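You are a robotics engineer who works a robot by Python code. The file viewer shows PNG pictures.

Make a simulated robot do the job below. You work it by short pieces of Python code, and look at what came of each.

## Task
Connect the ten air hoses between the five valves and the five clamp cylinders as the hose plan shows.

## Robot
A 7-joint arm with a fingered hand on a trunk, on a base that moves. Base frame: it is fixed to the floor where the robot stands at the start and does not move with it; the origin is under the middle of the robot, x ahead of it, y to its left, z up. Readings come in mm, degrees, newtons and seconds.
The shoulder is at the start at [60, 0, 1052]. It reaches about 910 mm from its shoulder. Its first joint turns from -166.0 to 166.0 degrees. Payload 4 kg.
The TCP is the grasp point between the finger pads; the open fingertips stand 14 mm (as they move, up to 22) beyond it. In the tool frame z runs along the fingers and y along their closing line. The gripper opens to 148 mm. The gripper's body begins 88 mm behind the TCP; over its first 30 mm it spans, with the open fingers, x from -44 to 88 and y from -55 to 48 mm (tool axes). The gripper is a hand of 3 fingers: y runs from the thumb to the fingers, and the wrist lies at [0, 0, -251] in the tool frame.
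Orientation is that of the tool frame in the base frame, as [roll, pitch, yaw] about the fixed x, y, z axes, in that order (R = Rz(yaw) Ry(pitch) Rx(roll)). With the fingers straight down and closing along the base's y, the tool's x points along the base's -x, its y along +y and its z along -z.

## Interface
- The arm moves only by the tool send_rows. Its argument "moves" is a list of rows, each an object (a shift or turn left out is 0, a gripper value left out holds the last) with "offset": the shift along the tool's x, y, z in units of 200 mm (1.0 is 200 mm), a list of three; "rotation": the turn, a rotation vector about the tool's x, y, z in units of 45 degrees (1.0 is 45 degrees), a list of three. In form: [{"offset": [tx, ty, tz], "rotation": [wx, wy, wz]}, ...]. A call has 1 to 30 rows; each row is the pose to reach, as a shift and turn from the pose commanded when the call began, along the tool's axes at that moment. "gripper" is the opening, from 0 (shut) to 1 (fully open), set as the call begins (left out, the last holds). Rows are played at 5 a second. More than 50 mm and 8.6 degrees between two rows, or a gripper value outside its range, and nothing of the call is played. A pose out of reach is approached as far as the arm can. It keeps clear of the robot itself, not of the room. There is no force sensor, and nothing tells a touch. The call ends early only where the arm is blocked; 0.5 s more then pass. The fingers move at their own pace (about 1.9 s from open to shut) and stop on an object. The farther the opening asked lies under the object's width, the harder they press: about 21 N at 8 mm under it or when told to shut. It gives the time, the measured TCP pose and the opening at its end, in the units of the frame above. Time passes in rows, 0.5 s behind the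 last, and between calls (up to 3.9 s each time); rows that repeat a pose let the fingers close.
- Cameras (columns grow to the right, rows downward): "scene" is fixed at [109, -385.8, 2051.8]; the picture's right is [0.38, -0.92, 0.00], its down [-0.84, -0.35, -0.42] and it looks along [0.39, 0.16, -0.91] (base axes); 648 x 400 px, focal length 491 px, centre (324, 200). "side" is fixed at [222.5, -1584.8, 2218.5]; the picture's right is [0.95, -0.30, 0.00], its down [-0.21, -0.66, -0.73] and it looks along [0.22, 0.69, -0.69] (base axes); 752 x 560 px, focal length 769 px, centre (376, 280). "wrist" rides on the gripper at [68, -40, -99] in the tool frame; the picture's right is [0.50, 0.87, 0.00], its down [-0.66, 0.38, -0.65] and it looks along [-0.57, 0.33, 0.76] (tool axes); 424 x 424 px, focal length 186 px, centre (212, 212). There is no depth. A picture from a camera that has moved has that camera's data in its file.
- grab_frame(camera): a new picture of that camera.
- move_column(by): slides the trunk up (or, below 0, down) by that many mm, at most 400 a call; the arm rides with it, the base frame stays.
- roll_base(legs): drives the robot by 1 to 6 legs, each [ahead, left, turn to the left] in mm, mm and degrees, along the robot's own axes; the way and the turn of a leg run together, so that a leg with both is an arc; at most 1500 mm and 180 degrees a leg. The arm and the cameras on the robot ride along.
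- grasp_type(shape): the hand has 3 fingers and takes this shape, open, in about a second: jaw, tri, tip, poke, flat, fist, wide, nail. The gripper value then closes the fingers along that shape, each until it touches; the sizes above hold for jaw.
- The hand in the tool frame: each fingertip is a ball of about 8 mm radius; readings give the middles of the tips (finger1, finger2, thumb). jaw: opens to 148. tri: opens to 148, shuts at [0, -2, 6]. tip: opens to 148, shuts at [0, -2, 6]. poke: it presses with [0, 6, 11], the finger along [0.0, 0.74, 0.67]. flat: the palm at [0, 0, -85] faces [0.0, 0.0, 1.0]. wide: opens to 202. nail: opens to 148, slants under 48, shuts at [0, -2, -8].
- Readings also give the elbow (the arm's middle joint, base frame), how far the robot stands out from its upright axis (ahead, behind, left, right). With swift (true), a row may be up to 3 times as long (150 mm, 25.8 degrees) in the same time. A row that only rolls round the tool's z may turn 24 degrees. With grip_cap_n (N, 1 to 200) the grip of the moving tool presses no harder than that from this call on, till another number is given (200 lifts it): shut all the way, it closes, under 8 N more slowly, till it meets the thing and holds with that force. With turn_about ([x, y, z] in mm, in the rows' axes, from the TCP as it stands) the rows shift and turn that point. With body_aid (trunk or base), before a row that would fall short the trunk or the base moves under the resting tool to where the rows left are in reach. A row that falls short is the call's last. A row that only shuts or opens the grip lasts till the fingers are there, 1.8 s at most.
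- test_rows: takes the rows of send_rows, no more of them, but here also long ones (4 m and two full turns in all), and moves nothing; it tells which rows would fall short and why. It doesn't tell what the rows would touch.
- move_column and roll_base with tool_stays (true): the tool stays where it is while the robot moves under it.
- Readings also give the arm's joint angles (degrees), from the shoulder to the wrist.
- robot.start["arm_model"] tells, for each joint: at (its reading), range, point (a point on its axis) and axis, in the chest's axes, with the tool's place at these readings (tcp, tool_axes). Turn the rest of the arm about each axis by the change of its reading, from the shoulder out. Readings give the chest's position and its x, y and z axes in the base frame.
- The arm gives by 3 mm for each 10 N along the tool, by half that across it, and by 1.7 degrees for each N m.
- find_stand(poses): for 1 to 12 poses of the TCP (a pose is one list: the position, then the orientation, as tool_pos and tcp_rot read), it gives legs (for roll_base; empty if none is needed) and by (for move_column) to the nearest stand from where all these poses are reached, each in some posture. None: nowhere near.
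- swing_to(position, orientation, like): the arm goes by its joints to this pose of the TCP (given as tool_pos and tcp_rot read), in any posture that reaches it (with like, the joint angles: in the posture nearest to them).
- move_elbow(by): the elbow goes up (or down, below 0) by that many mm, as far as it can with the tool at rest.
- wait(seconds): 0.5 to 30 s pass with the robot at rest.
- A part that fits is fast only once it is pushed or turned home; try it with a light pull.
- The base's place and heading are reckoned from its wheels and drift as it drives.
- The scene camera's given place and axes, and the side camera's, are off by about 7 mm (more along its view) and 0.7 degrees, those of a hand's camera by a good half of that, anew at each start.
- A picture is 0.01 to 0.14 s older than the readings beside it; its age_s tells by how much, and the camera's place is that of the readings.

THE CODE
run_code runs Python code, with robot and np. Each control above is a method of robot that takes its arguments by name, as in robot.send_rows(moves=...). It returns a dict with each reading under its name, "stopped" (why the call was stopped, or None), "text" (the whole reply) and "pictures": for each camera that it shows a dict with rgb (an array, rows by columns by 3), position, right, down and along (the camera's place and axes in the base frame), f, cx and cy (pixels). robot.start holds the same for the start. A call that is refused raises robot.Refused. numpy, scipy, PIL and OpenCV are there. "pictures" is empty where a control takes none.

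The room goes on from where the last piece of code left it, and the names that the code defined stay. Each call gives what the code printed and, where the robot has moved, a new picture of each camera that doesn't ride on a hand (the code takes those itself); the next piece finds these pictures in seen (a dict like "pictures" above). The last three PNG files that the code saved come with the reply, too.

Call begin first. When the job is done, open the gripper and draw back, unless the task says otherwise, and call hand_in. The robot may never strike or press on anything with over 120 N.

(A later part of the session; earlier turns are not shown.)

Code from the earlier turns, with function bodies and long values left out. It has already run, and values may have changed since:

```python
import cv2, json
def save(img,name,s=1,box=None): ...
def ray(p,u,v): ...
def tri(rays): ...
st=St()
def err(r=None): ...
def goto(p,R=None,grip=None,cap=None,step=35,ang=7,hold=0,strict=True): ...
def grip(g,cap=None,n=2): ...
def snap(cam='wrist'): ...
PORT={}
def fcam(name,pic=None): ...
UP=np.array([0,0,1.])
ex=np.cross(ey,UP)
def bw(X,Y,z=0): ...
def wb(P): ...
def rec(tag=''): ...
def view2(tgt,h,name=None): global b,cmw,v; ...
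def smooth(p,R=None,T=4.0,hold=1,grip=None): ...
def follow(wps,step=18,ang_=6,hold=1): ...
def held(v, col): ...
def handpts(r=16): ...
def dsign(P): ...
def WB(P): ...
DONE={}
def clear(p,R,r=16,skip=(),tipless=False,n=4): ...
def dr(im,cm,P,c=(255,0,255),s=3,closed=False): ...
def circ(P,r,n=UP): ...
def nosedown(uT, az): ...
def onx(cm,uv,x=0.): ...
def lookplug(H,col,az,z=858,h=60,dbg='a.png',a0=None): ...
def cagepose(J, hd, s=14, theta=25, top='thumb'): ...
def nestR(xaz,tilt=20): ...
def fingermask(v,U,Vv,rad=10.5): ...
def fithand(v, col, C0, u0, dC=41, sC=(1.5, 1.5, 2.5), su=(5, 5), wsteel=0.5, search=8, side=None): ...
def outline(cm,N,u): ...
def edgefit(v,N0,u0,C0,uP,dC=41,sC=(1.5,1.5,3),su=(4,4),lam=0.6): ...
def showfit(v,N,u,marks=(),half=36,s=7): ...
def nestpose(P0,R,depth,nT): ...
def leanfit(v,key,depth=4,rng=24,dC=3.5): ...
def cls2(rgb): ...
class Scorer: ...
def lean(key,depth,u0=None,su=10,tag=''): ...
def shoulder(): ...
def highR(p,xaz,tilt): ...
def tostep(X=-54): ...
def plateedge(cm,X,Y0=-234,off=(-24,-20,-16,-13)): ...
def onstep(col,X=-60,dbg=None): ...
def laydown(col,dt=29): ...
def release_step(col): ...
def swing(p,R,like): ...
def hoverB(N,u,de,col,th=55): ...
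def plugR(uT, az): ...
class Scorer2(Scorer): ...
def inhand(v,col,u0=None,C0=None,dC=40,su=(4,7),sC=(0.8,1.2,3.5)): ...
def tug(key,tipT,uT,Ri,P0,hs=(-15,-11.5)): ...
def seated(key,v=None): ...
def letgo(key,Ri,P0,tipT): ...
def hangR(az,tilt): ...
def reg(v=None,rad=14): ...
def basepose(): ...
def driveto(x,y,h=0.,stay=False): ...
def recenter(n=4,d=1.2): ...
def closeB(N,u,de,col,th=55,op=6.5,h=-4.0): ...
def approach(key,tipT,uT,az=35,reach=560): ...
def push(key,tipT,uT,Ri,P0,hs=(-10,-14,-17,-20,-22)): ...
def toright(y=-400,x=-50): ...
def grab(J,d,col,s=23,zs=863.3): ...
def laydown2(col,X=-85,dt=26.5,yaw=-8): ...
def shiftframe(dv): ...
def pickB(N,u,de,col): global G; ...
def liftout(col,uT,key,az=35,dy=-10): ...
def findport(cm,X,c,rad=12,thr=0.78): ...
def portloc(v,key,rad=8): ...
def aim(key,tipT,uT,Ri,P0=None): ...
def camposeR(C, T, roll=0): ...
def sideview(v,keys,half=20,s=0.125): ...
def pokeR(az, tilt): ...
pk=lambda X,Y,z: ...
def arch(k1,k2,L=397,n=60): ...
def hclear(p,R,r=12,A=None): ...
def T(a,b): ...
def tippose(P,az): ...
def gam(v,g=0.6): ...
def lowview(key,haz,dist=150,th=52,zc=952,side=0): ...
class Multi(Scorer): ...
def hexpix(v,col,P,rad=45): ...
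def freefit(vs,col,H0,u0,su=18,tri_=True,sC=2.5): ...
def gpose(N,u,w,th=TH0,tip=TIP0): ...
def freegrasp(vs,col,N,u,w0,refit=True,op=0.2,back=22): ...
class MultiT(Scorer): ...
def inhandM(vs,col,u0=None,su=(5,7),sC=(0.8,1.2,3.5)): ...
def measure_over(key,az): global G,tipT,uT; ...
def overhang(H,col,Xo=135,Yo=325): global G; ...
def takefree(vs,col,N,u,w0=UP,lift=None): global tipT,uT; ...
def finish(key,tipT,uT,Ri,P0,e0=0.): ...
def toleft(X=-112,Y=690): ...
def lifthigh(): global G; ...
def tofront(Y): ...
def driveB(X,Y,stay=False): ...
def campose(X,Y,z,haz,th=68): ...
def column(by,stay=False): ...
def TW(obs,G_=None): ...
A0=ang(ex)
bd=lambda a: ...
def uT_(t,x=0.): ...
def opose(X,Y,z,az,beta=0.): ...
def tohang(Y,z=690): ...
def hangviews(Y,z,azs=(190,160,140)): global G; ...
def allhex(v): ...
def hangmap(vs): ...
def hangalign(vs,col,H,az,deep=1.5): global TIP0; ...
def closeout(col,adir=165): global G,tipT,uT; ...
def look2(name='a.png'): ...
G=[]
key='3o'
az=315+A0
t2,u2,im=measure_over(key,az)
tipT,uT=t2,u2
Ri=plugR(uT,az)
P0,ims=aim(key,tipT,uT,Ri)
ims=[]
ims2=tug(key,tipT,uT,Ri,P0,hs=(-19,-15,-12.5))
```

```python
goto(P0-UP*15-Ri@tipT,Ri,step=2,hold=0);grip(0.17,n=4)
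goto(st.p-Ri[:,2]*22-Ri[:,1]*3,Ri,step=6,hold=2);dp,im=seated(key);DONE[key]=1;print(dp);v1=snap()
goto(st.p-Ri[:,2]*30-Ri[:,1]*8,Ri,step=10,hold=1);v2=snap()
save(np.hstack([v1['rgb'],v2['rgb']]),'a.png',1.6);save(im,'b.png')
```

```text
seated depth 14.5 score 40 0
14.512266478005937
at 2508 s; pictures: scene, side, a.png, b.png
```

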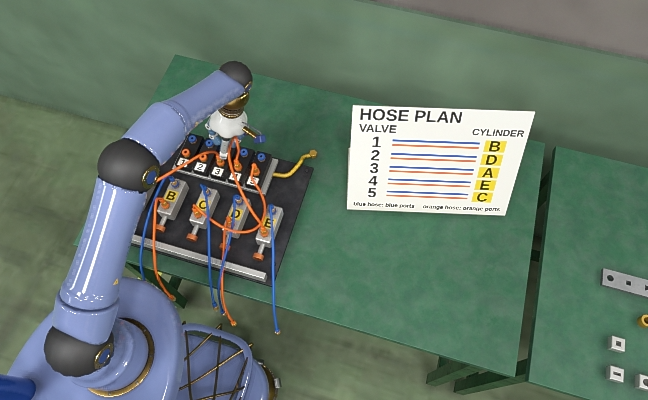

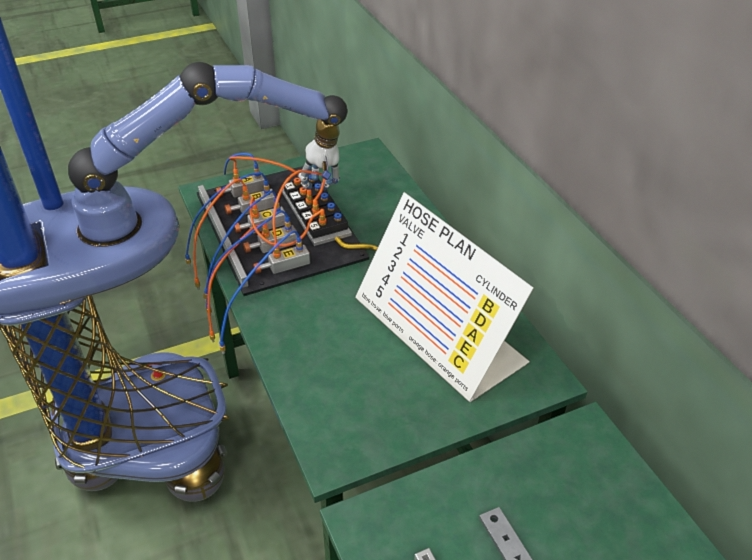

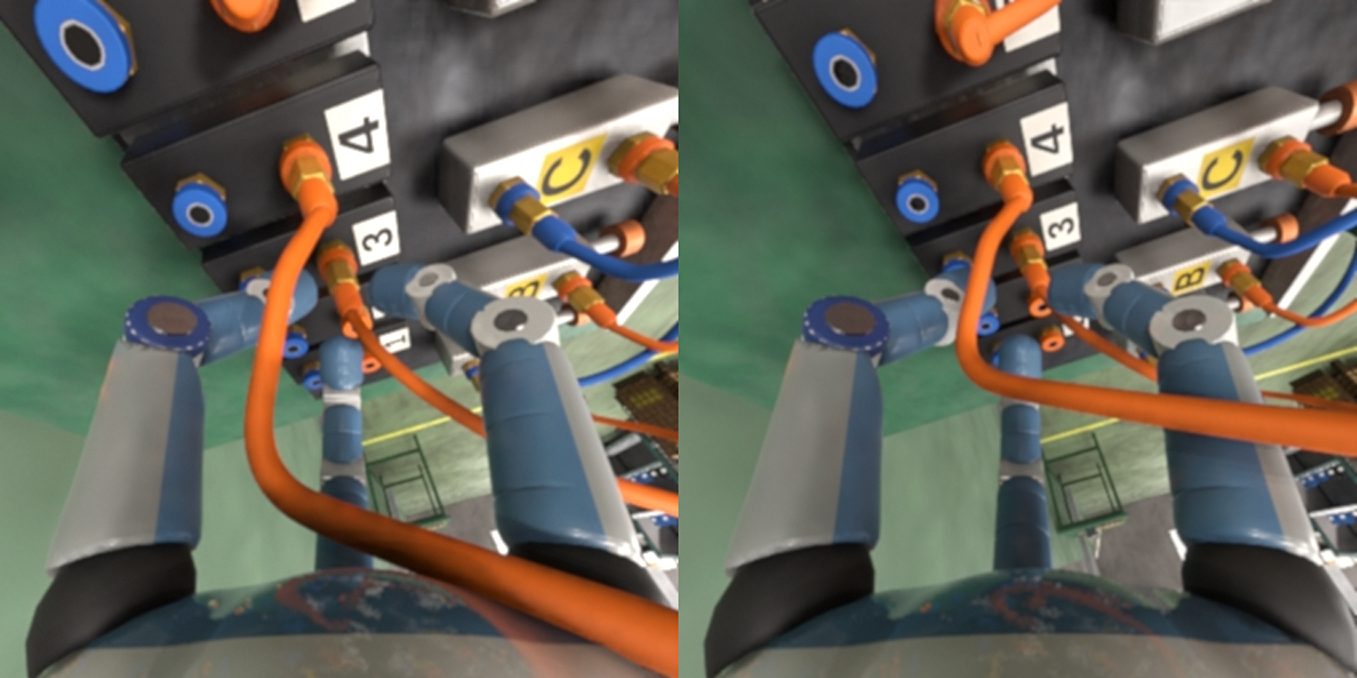

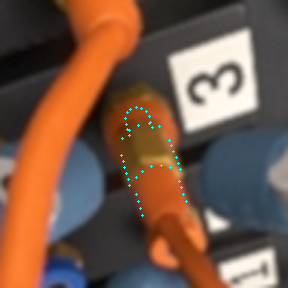

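```python
grip(0.3,n=3);print(wb(st.p))
goto(st.p+UP*45,Ri,step=10,hold=1);v1=snap()
goto(st.p+UP*45-ex*5,Ri,step=10,hold=1);v2=snap();print(wb(st.p),err(),st.last['joint angles'])
save(np.hstack([v1['rgb'],v2['rgb']]),'a.png',1.6)
```

```text
[ 14.3 -21.8 985.3]
[   9.3  -21.8 1075.3] (array([-0.6, -2. , -0.4]), array([-0.1,  0.1, -0.1])) [5.4, 44.6, -5.4, 61.2, 15.4, 85.1, -147.4]
at 2512 s; pictures: scene, side, a.png
```

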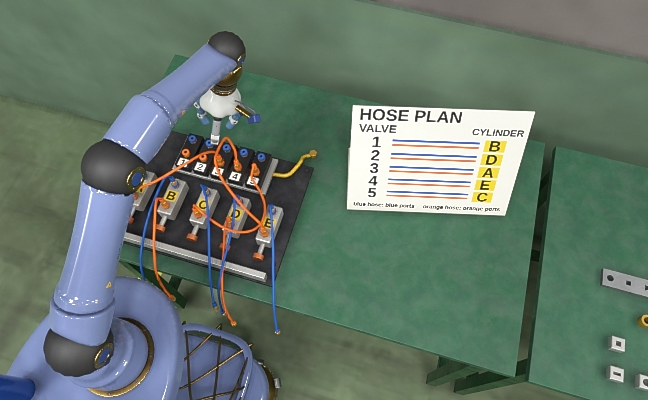

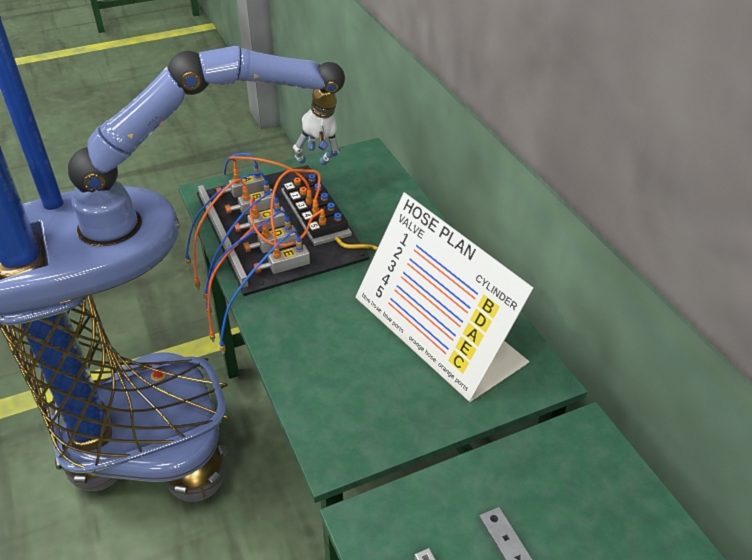

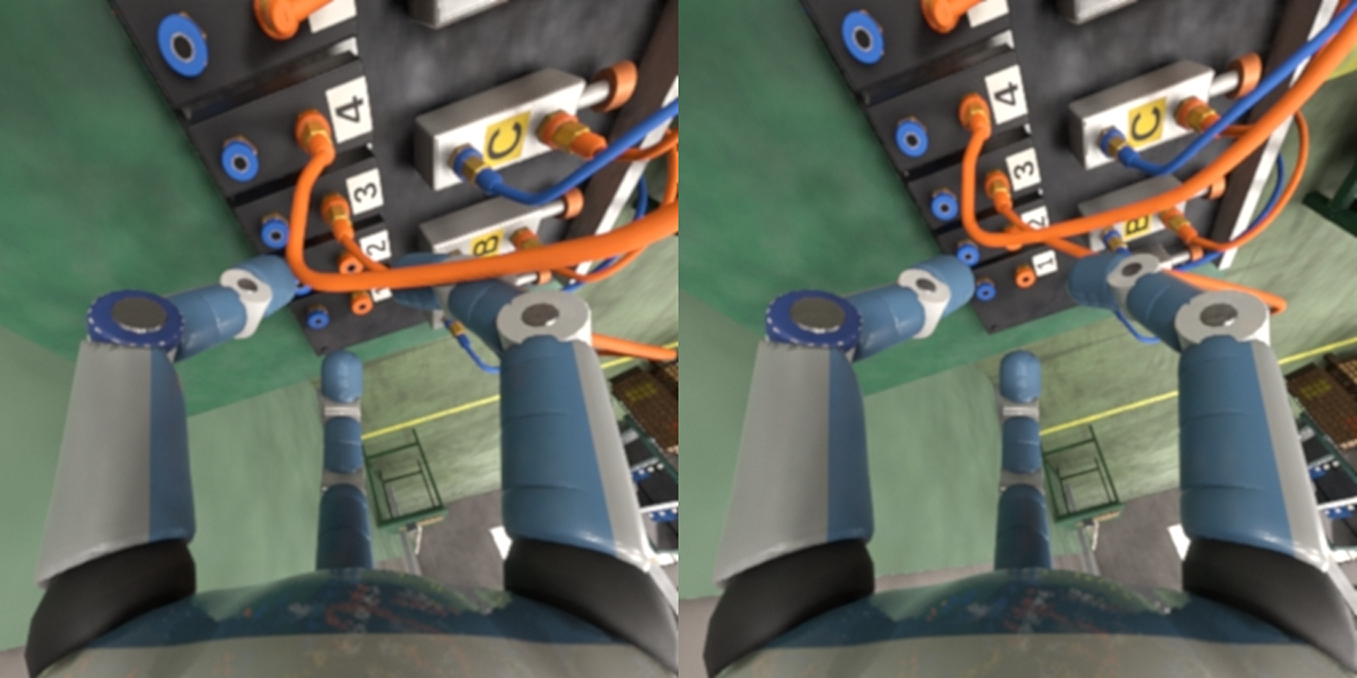

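```python
follow([(bw(-60,-20,1170),Ri)],step=15,hold=0)
follow([(bw(-150,-20,1200),hangR(A0+250,15))],step=20,hold=0)
print(st.last['joint angles'])
tohang(-110)
hangviews(-120,640);hangmap(G)
```

```text
[1.8, 2.1, -12.0, 102.6, 15.8, 74.3, -88.3]
base [-391.2, -128.6, 6.1]
column [-290.0, 300.0] [-31.5, 22.1, -31.4, 130.5, -34.6, -1.3, 54.1] [-469.2 -128.6  689.7]
recenter [-0.4 -0.8  0.2] [0.0, 0.0, 0.0]
v gap 29.1 tips [[19.4, 10.3, 6.0], [-18.4, 10.6, 5.8], [-0.2, -23.0, 5.6]] e [ 0.3  0.1 -1.9] tipz [659.1 659.4 640.3]
v gap 29.1 tips [[19.4, 10.3, 6.0], [-18.4, 10.6, 5.8], [-0.2, -23.0, 5.6]] e [-1.4 -0.4 -1.9] tipz [664.1 664.3 645.4]
v gap 29.1 tips [[19.4, 10.3, 6.0], [-18.4, 10.6, 5.8], [-0.2, -23.0, 5.6]] e [ 0.1  0.5 -1.1] tipz [669.9 670.1 651.2]
('b', [-345.0, -265.0, 725.0], 0.5, (0, 1))
('b', [-349.0, -263.0, 724.0], 0.1, (0, 2))
('b', [-352.0, -256.0, 725.0], 0.3, (1, 2))
('o', [-348.0, -121.0, 623.0], 0.2, (0, 1))
('o', [-349.0, -121.0, 624.0], 0.0, (0, 2))
('o', [-351.0, -119.0, 625.0], 0.1, (1, 2))
('b', [-337.0, -104.0, 714.0], 0.1, (0, 1))
('b', [-339.0, -104.0, 714.0], 0.4, (0, 2))
('b', [-341.0, -103.0, 715.0], 0.3, (1, 2))
at 2535 s; pictures: scene, side, a.png
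```

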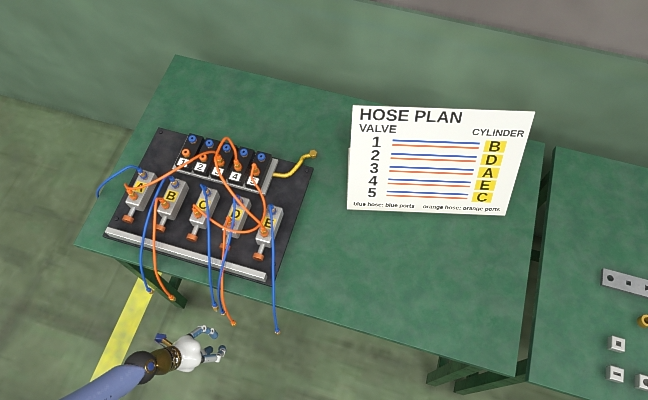

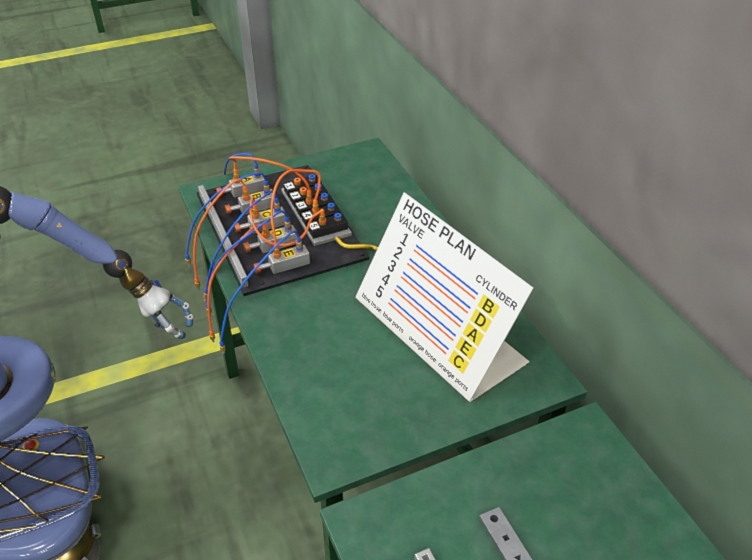

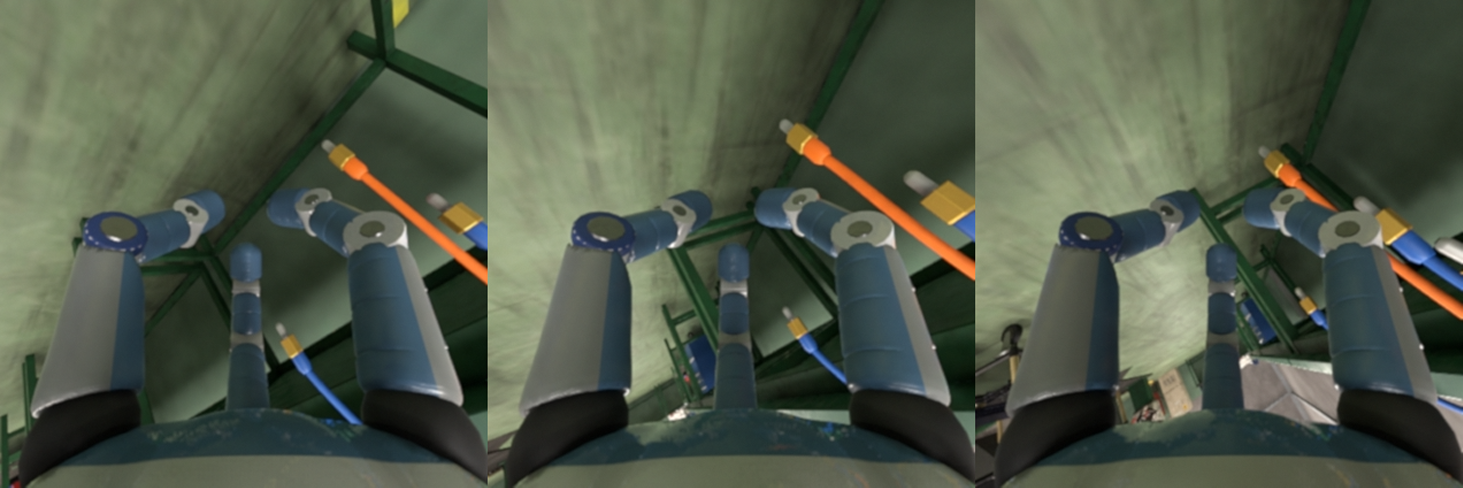

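```python
a=seen['scene']['rgb'][120:345,90:320];b=seen['side']['rgb'][140:365,165:345]
save(cv2.resize(a,None,fx=4.5,fy=4.5,interpolation=cv2.INTER_CUBIC),'a.png',1);save(cv2.resize(b,None,fx=4.5,fy=4.5,interpolation=cv2.INTER_CUBIC),'b.png',1)
```

```text
at 2535 s; pictures: a.png, b.png
```

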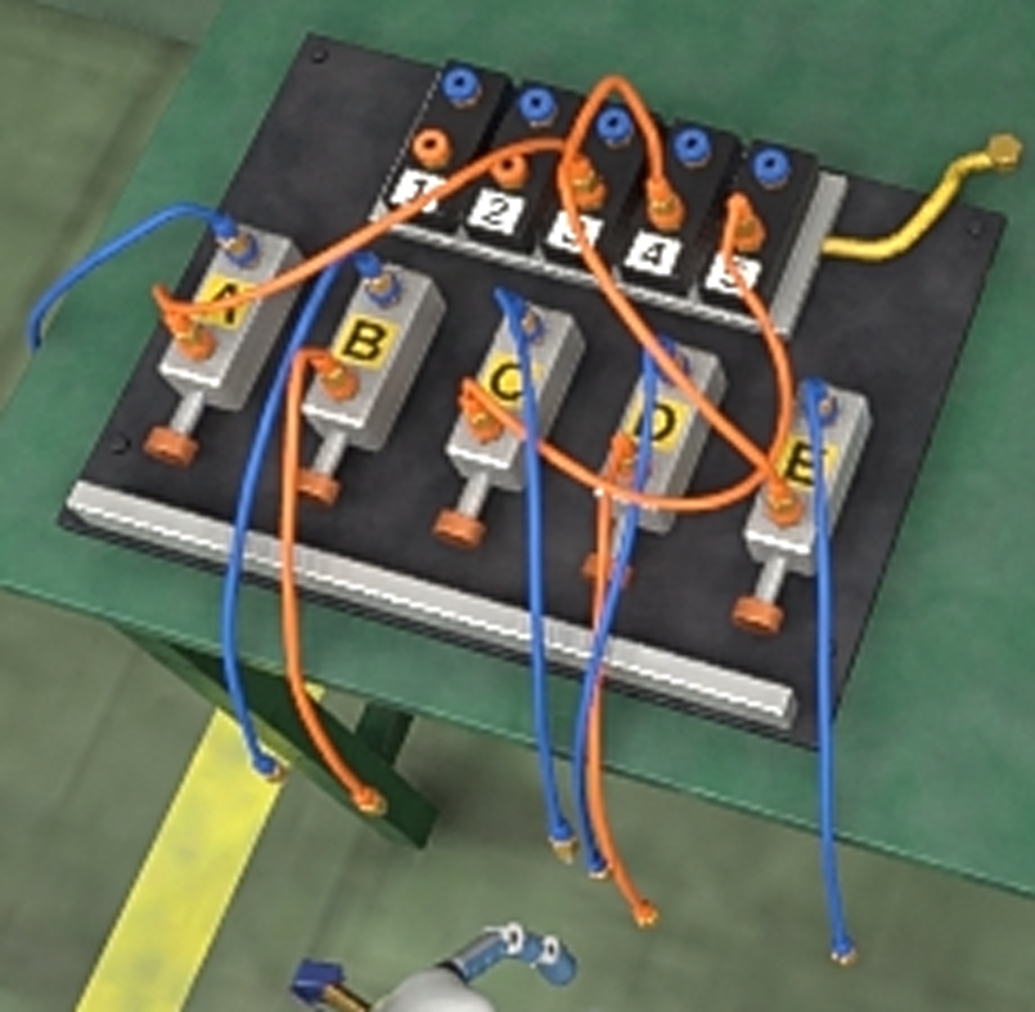

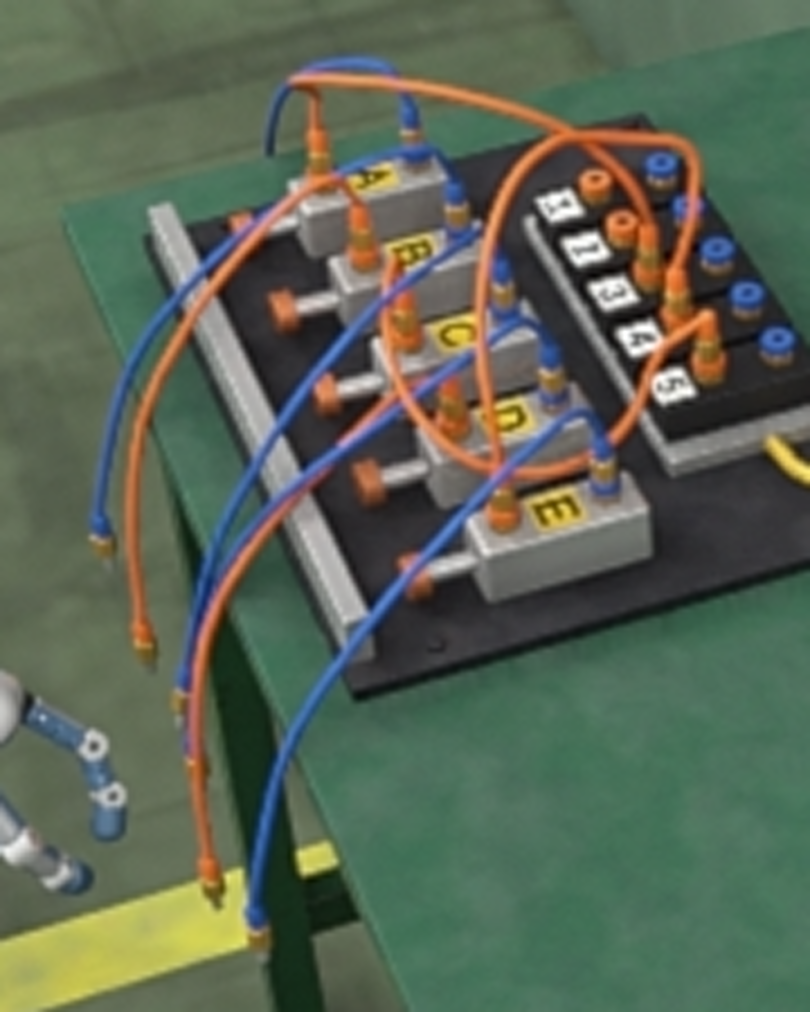

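```python
u_=uT_(22);t_=np.array([0,-10.5,35.])
def scan(key,azs,r=10):
    for a in azs:
        R=plugR(u_,a+A0);p=PORT[key]-UP*17-R@t_
        print(key,a,clear(p,R,r,n=3),clear(p,R,20,n=1))
scan('2o',(-30,0,15,30,45,60,75,90,120,150))
```

```text
2o -30 [('p2o', 1.1), ('p2b', 14.1), ('valves', 15.3)] [('p2o', 2.1)]
2o 0 [('p2o', 1.3), ('plug3o', 8.0), ('p2b', 11.3)] [('p2o', 4.2)]
2o 15 [('p2o', 1.2), ('plug3o', 7.8), ('p2b', 11.6)] [('p2o', 3.7)]
2o 30 [('p2o', 1.1), ('plug3o', 9.8), ('p2b', 14.1)] [('p2o', 2.1)]
2o 45 [('p2o', 1.0), ('plug3o', 15.3), ('valves', 15.3)] [('p2o', 1.4)]
2o 60 [('p2o', 1.1), ('valves', 15.3), ('p1o', 16.4)] [('p2o', 2.1)]
2o 75 [('p2o', 1.2), ('p1o', 13.4), ('valves', 15.3)] [('p2o', 3.7)]
2o 90 [('p2o', 1.3), ('p1o', 12.9), ('valves', 15.3)] [('p2o', 4.2)]
2o 120 [('p2o', 1.1), ('valves', 15.3), ('p1o', 16.4)] [('p2o', 2.1)]
2o 150 [('p2o', 1.1), ('plug3o', 9.8), ('valves', 15.3)] [('p2o', 2.1)]
at 2535 s; pictures: none, as the robot has not moved
```

```python
N,u=hangalign(G[:3],'o',bw(-349,-121,624),212,deep=2.5)
```

```text
free tip [-349.5 -120.9  603.7] az -180.0 dip 87.1 x [ 0.6  0.   2.6  2.9 -0. ] score 213
[-351.5 -123.4  637.8] [('bench', 8.7), ('plate', 95.1)]
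near gap 29.1 tips [[19.4, 10.3, 6.0], [-18.4, 10.6, 5.8], [-0.2, -23.0, 5.6]] e [ 0.1 -0.6  1.4] tipz [640.9 639.8 623.5]
free tip [-349.7 -120.9  603.7] az -173.2 dip 87.3 x [-0.2  0.2  0.  -0.1 -0.3] score 271
at gap 29.1 tips [[19.4, 10.3, 6.0], [-18.4, 10.6, 5.8], [-0.2, -23.0, 5.6]] e [-0.9  0.5 -0.4] tipz [638.2 637.3 621. ]
at [  0.7 -15.   31.4] [-0.0, -0.51, 0.86] [ 0.8 -0.9 -0.  -0.2  2.6] 80
at2 gap 29.1 tips [[19.4, 10.3, 6.0], [-18.4, 10.6, 5.8], [-0.2, -23.0, 5.6]] e [-0.7  0.6  0.2] tipz [638.4 637.6 621.2]
at 2542 s; pictures: scene, side, b.png, c.png, a.png
```

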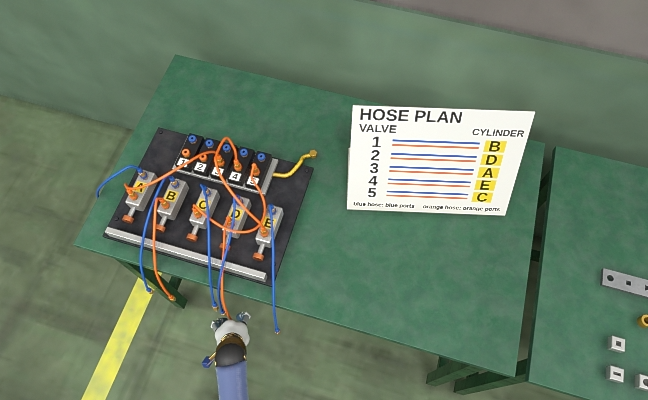

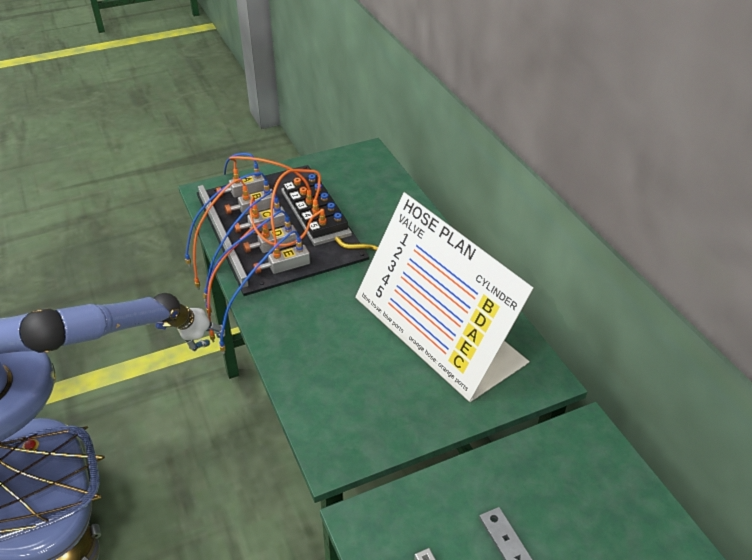

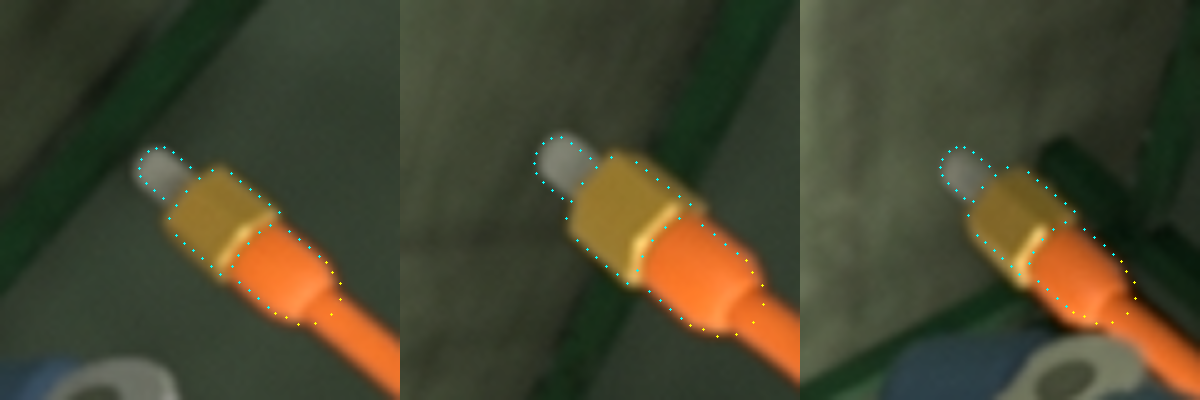

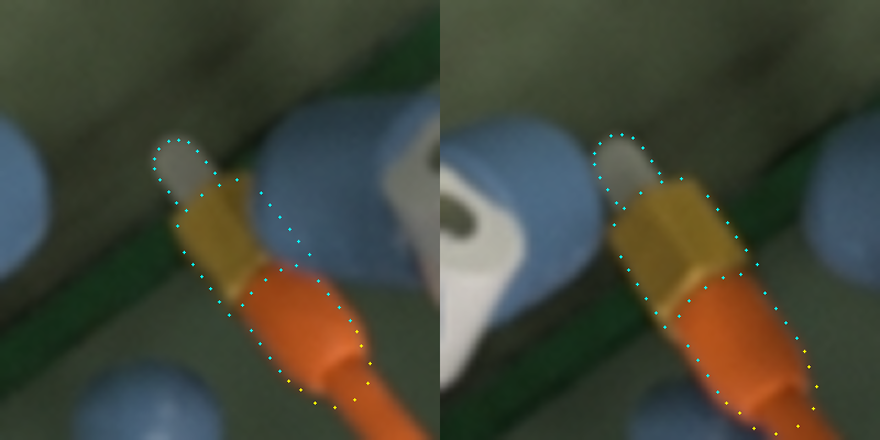

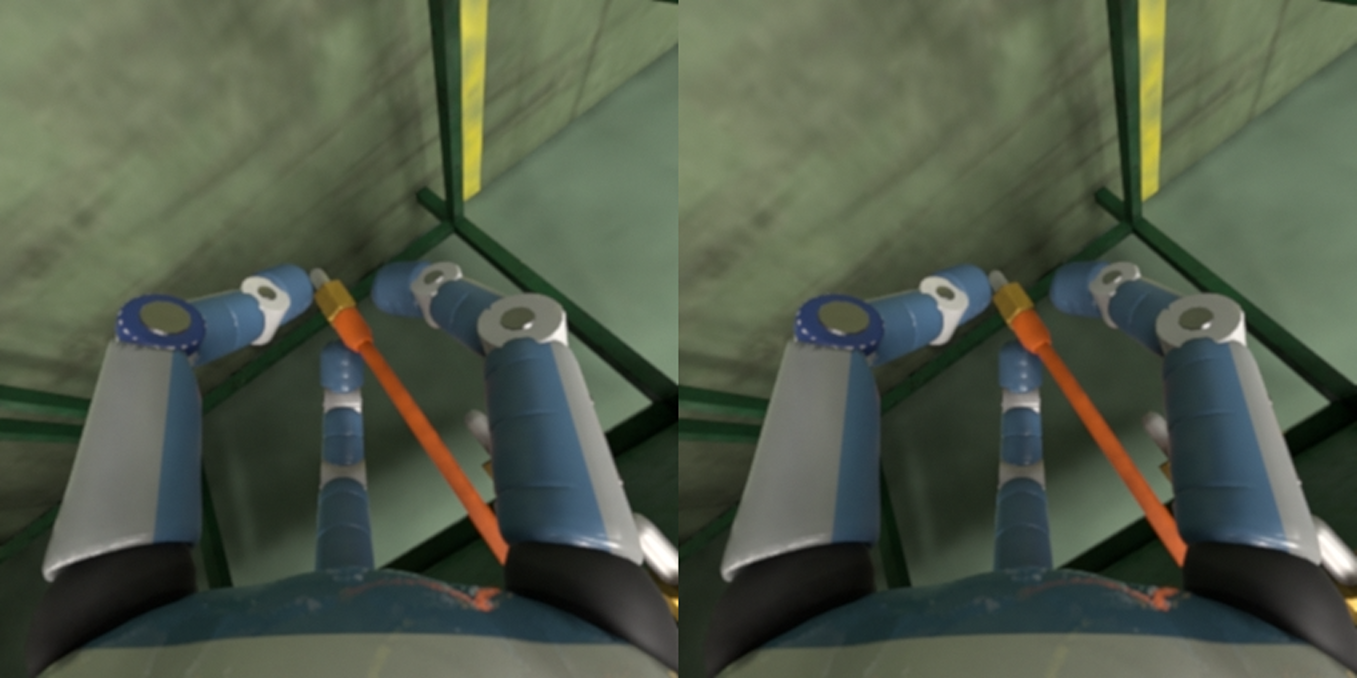

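```python
closeout('o',185)
```

```text
shut gap 17.5 tips [[10.2, 5.8, 3.2], [-8.5, 5.1, 2.5], [0.0, -11.4, 2.9]] e [-0.8  0.6  0.2] tipz [638.2 637.9 629.4]
out gap 16.9 tips [[10.2, 5.8, 3.2], [-9.6, 6.4, 3.4], [0.4, -10.8, 3.9]] e [ 0.3  0.4 -0.6] tipz [712.4 711.9 703.1]
inhand tip [  1.7 -11.9  32.8] u [0.06, -0.43, 0.9] x [-0.9 -1.5 -4.4  3.6 -1.5] score 50
at 2548 s; pictures: scene, side, b.png, a.png
```

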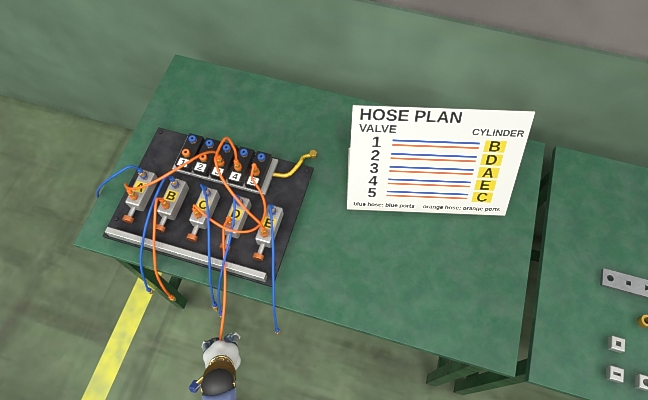

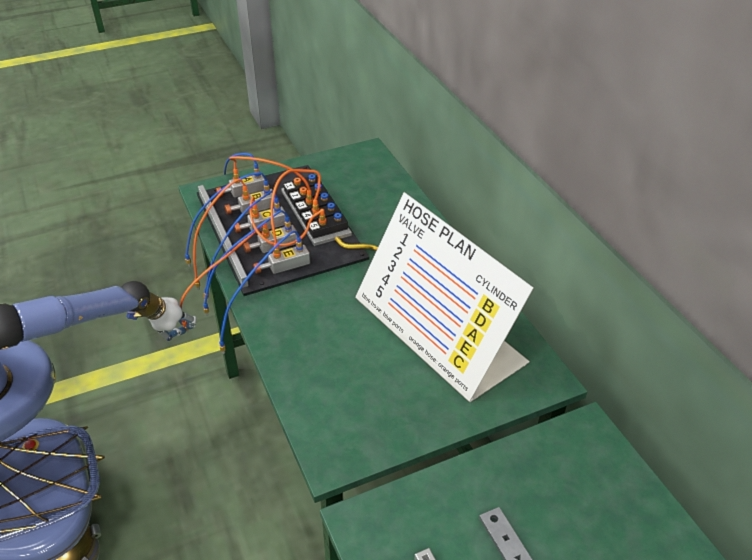

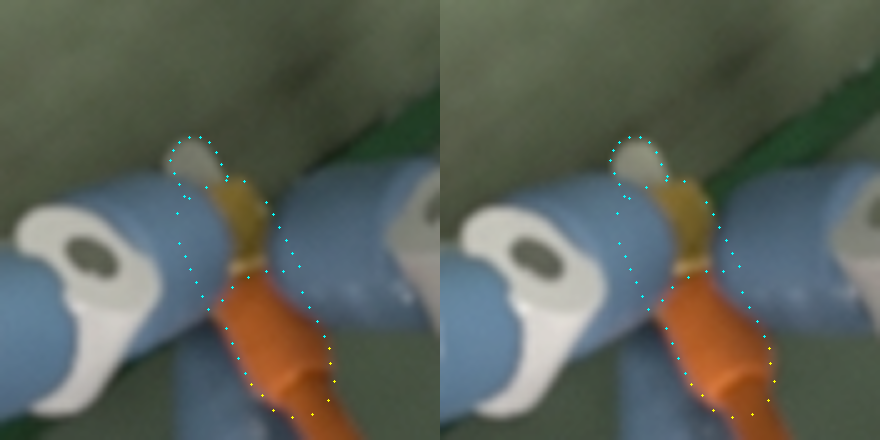

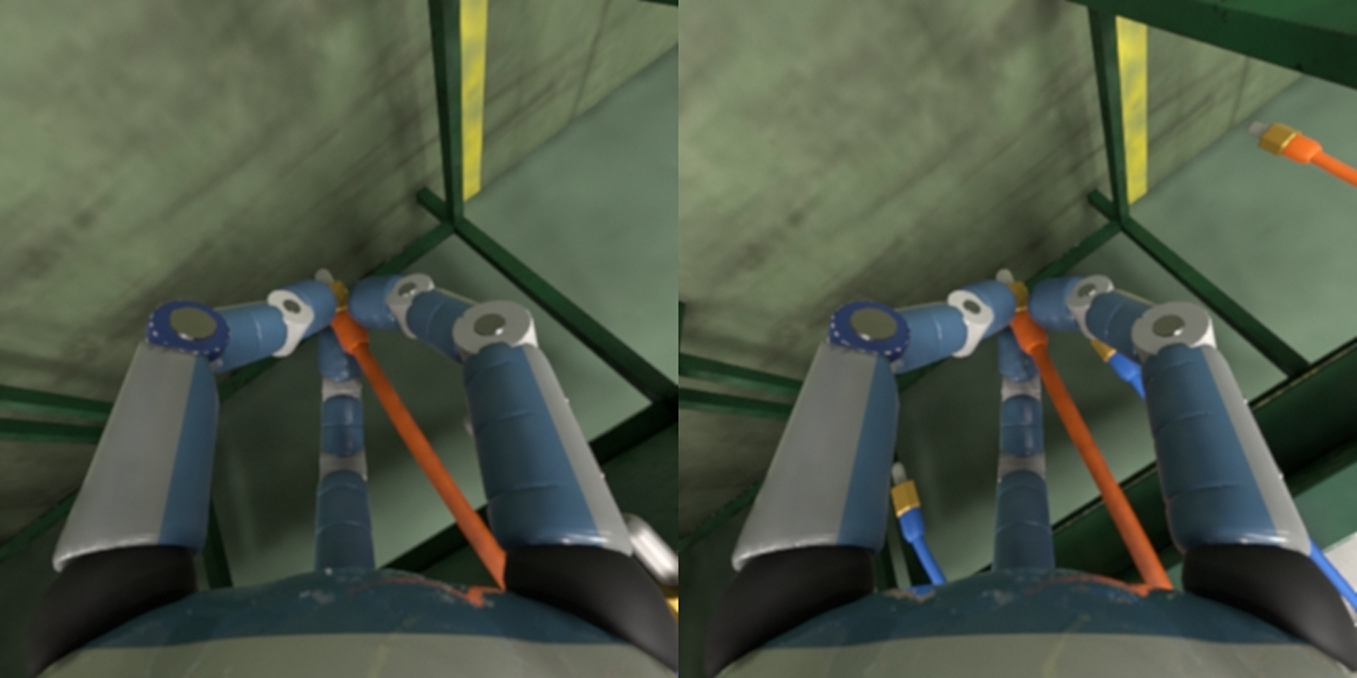

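```python
goto(*opose(-430,-112,735,205),step=10,hold=0);column(150);v1=snap()
goto(*opose(-425,-100,890,200),step=10,hold=0);column(149);v2=snap();print(wb(st.p),err())
save(np.hstack([v1['rgb'],v2['rgb']]),'a.png',1.6)
```

```text
column [-441.0, 149.0] [59.4, 35.4, 72.5, 112.2, -47.9, 37.3, 10.8] [-433.9 -111.9  918.4]
column [-590.0, 0.0] [54.8, 32.4, 69.4, 111.9, -49.2, 36.7, 20.0] [-427.2 -100.7 1074.8]
[-427.2 -100.7 1074.8] (array([0., 0., 0.]), array([0., 0., 0.]))
at 2555 s; pictures: scene, side, a.png
```

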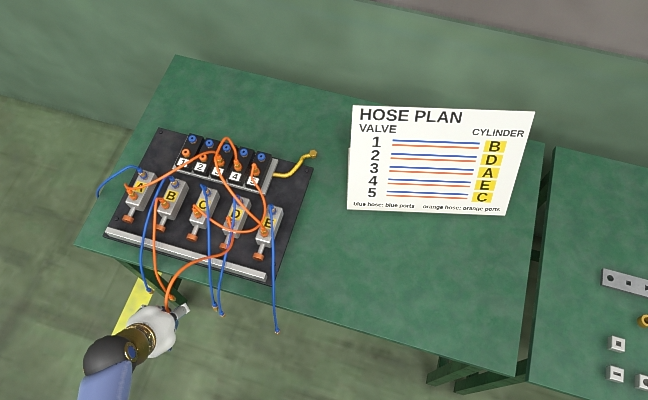

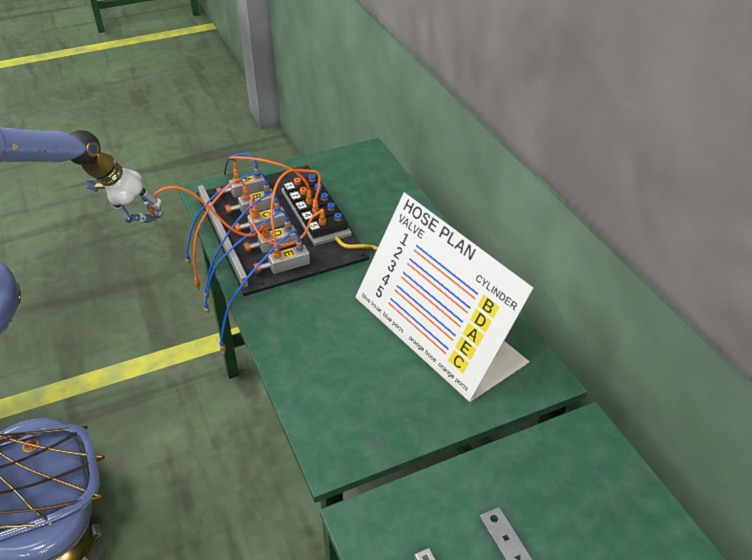

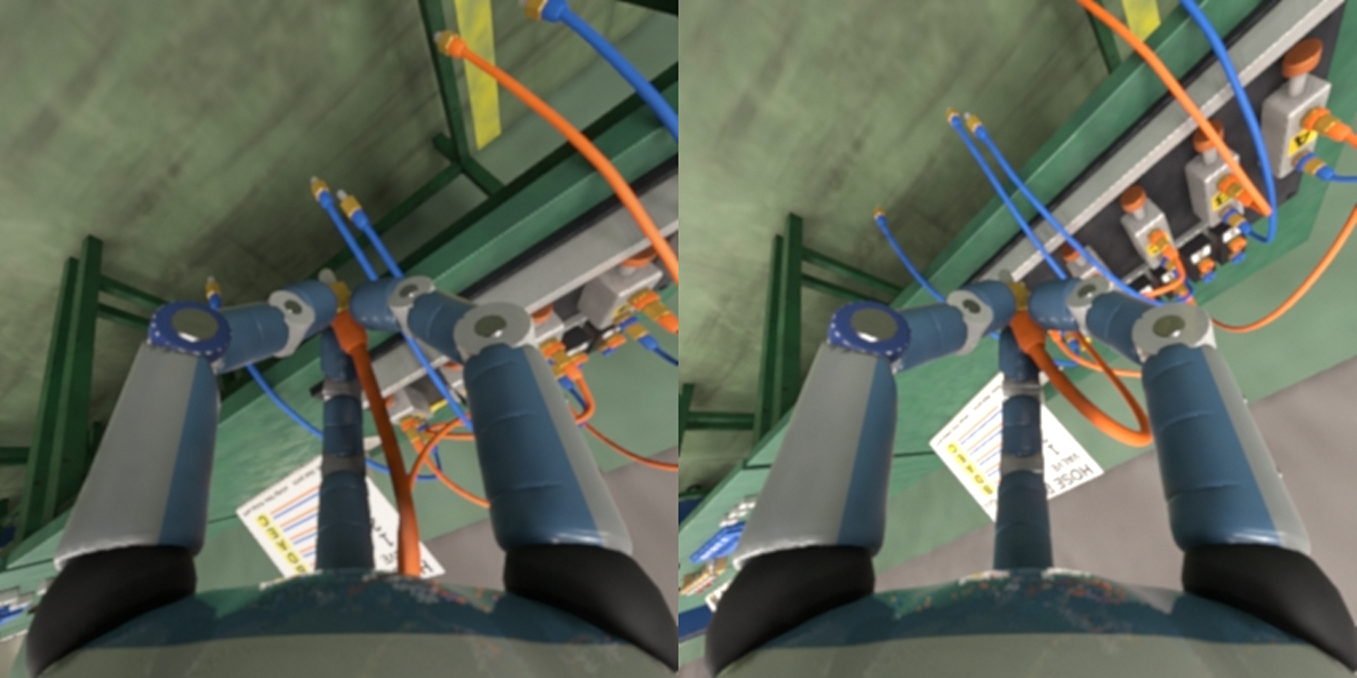

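```python
def curve3(pa,pb,n=14):
    # match two polylines (scene px, side px) by epipolar closeness
    def dens(p,m):
        p=np.array(p,float);s=np.r_[0,np.cumsum(np.linalg.norm(np.diff(p,axis=0),axis=1))];t=np.linspace(0,s[-1],m);return np.c_[np.interp(t,s,p[:,0]),np.interp(t,s,p[:,1])]
    A=dens(pa,n);B=dens(pb,120);out=[]
    for i,a in enumerate(A):
        best=None
        for j,b in enumerate(B):
            x,r=tri([ray(fcam('scene'),*a),ray(fcam('side'),*b)]);c=max(r)+6*abs(j/119-i/(n-1))
            if best is None or c<best[0]: best=(c,x,max(r))
        out.append(np.r_[wb(best[1]),best[2]])
    return np.array(out)
f=lambda L,o:[(o[0]+x/4.5,o[1]+y/4.5) for x,y in L]
try: print(curve3(f([(160,292),(190,310),(260,292),(340,250),(420,198),(490,157),(550,145),(575,160)],(90,120)),f([(318,105),(292,80),(350,78),(450,95),(550,125),(610,160),(640,200),(648,235)],(165,140))).round(0))
except Exception as e: print(e)
```

```text
[[-152.  183.  961.    0.]
 [-176.  130. 1018.    0.]
 [-171.  107. 1032.    0.]
 [-166.   85. 1045.    0.]
 [-156.   70. 1052.    0.]
 [-143.   58. 1054.    0.]
 [-128.   48. 1052.    0.]
 [-112.   38. 1050.    0.]
 [ -95.   31. 1044.    0.]
 [ -77.   23. 1037.    0.]
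 [ -58.   15. 1028.    0.]
 [ -43.    5. 1021.    0.]
 [   7.   23.  937.    0.]
 [   0.   -0.  944.    0.]]
at 2555 s; pictures: none, as the robot has not moved
```

```python
follow([opose(-385,-45,1060,188)],step=15,ang_=4,hold=0)
driveB(-920,-30,stay=True)
follow([opose(-305,45,1080,160),opose(-220,105,1085,128)],step=15,ang_=4,hold=1);v1=snap();print(wb(st.p),err(),st.last['joint angles'])
driveB(-740,50,stay=True);v2=snap();print(wb(st.p),err(),st.last['joint angles'])
save(np.hstack([v1['rgb'],v2['rgb']]),'a.png',1.6)
```

```text
base [-325.1, -50.3, 6.5]
[-221.6  108.  1119.7] (array([ 0.3, -0.2, -0.8]), array([ 0.2, -0. ,  0.2])) [-18.5, 66.7, 33.5, 15.7, -56.9, 97.8, 74.9]
base [-152.4, 59.2, 6.7]
[-222.4  108.3 1119.9] (array([0., 0., 0.]), array([0., 0., 0.])) [16.6, 22.4, 47.7, 101.6, -45.5, 69.7, 99.8]
at 2569 s; pictures: scene, side, a.png
```

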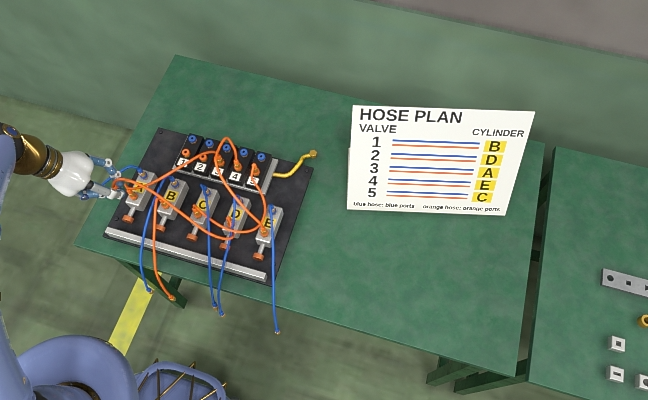

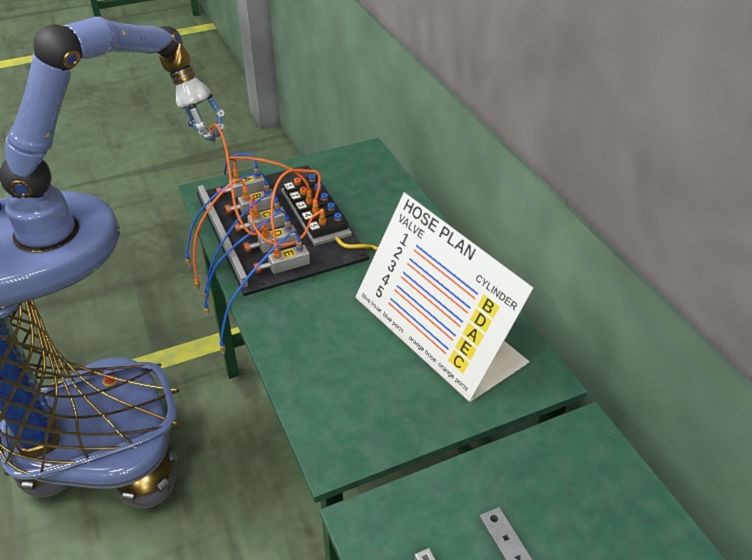

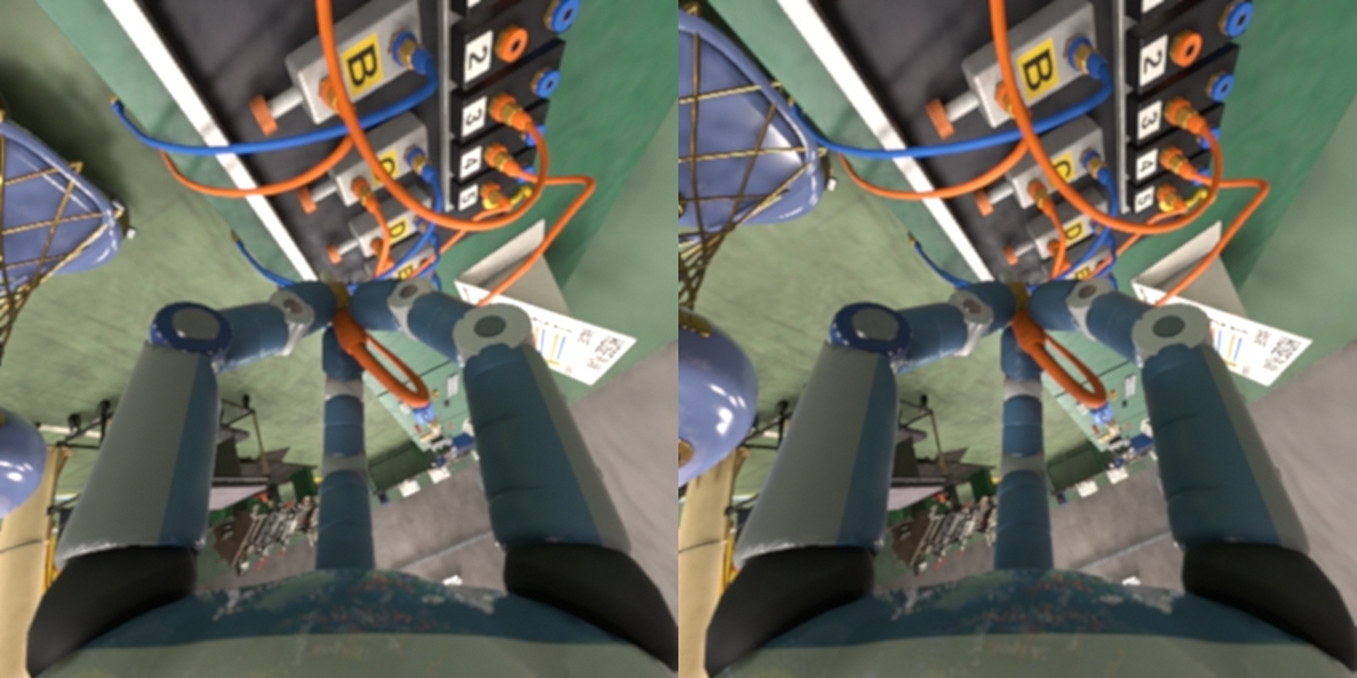

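```python
driveB(-610,70,stay=True)
follow([opose(-160,115,1088,105),opose(-100,110,1085,85)],step=12,ang_=4,hold=1);v1=snap();print(wb(st.p),err(),st.last['joint angles'])
save(v1['rgb'],'a.png',2)
```

```text
base [-34.8, 97.0, 6.3]
[ -99.1  113.3 1119.7] (array([ 1.3, -0.4,  1. ]), array([ 0.3, -0.1, -0.3])) [9.1, 33.8, 40.3, 83.2, -39.4, 90.4, 131.9]
at 2576 s; pictures: scene, side, a.png
```

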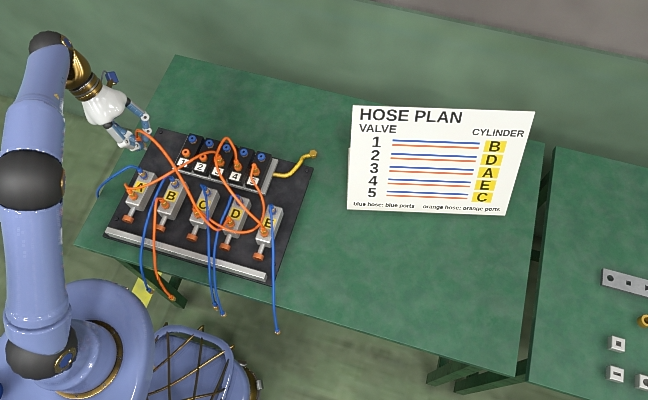

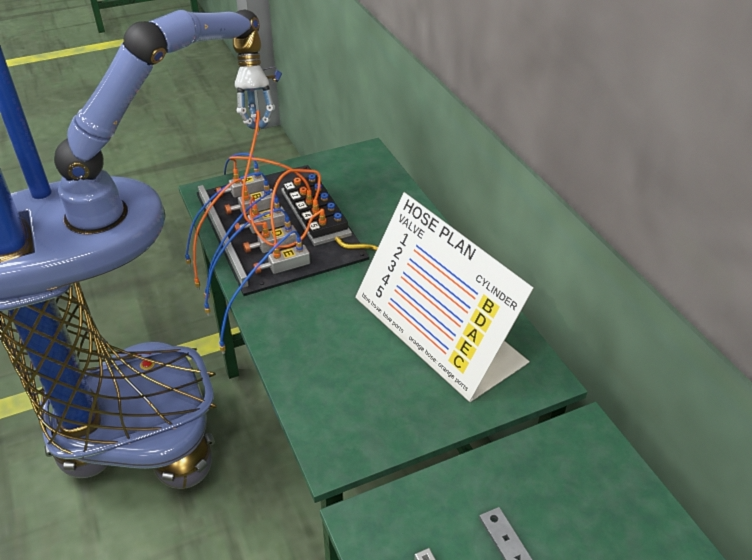

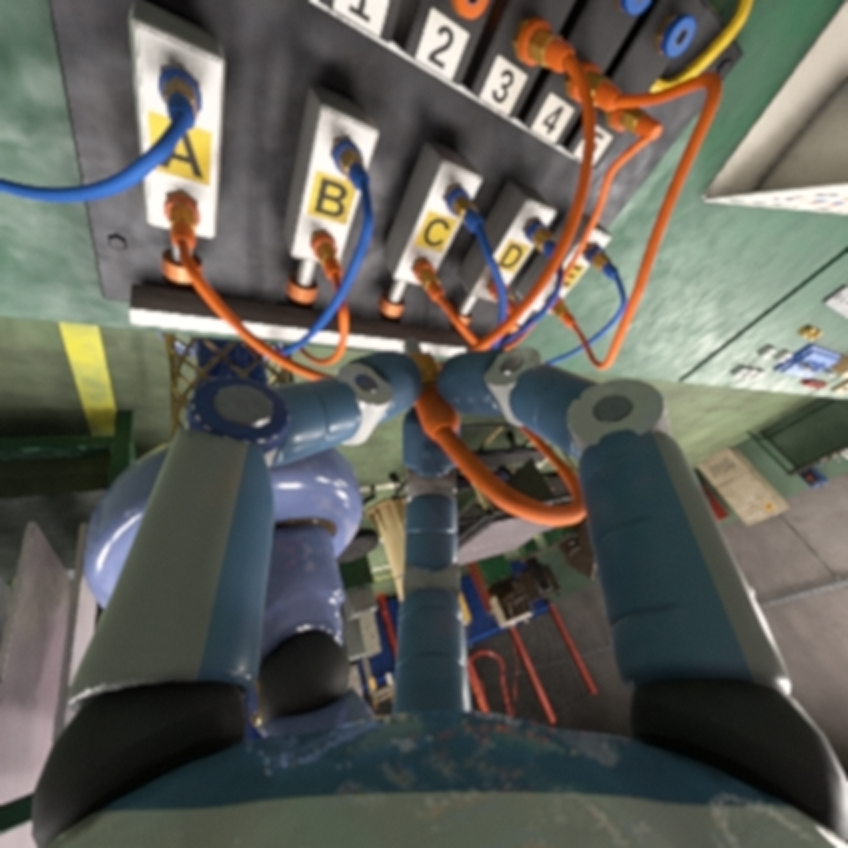

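```python
print([j['range'] for j in robot.start['arm_model']['joints']] if 'joints' in robot.start['arm_model'] else robot.start['arm_model'])
r=robot.move_elbow(by=60);st.last=r;print(r['joint angles'],r['stopped'],err())
driveB(-585,75,stay=True)
follow([opose(-55,90,1060,72),opose(-15,70,1010,60)],step=10,ang_=4,hold=1);v1=snap();print(wb(st.p),err(),st.last['joint angles'])
save(v1['rgb'],'a.png',2)
```

```text
{'at': [11.62, -13.29, -33.95, 98.61, -7.38, 92.46, -135.18], 'range': [[-164.0, 164.0], [-84.0, 118.0], [-147.0, 147.0], [2.0, 147.0], [-164.0, 164.0], [-115.0, 115.0], [-172.0, 172.0]], 'point': [[60.0, 0.0, -161.7], [60.0, 0.0, 0.2], [37.3, 4.7, 98.5], [9.0, -10.4, 334.7], [77.5, -85.9, 375.3], [232.4, -241.7, 384.7], [232.4, -241.7, 314.7]], 'axis': [[0.0, 0.0, -1.0], [0.2014, 0.9795, 0.0], [-0.2251, 0.0463, 0.9732], [0.6995, 0.703, 0.1284], [0.7043, -0.7086, 0.0427], [0.7093, 0.7049, 0.0], [-0.0001, 0.0001, -1.0]], 'slides': [False, False, False, False, False, False, False], 'tcp': [232.3, -241.7, 134.1], 'tool_axes': [[-1.0, -0.0001, 0.0001], [-0.0001, 1.0, 0.0001], [-0.0001, 0.0001, -1.0]]}
[5.4, 32.3, 34.4, 83.2, -36.5, 88.8, 129.8] None (array([-0.9,  1.4,  0.1]), array([ 0.2, -0. , -0.3]))
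base [-4.7, 100.8, 6.7]
[ -12.8   72.6 1044.7] (array([-1. , -2. ,  1.7]), array([-0.1, -0.2,  0. ])) [3.9, 49.3, 24.5, 64.3, -33.0, 92.1, 141.8]
at 2582 s; pictures: scene, side, a.png
```

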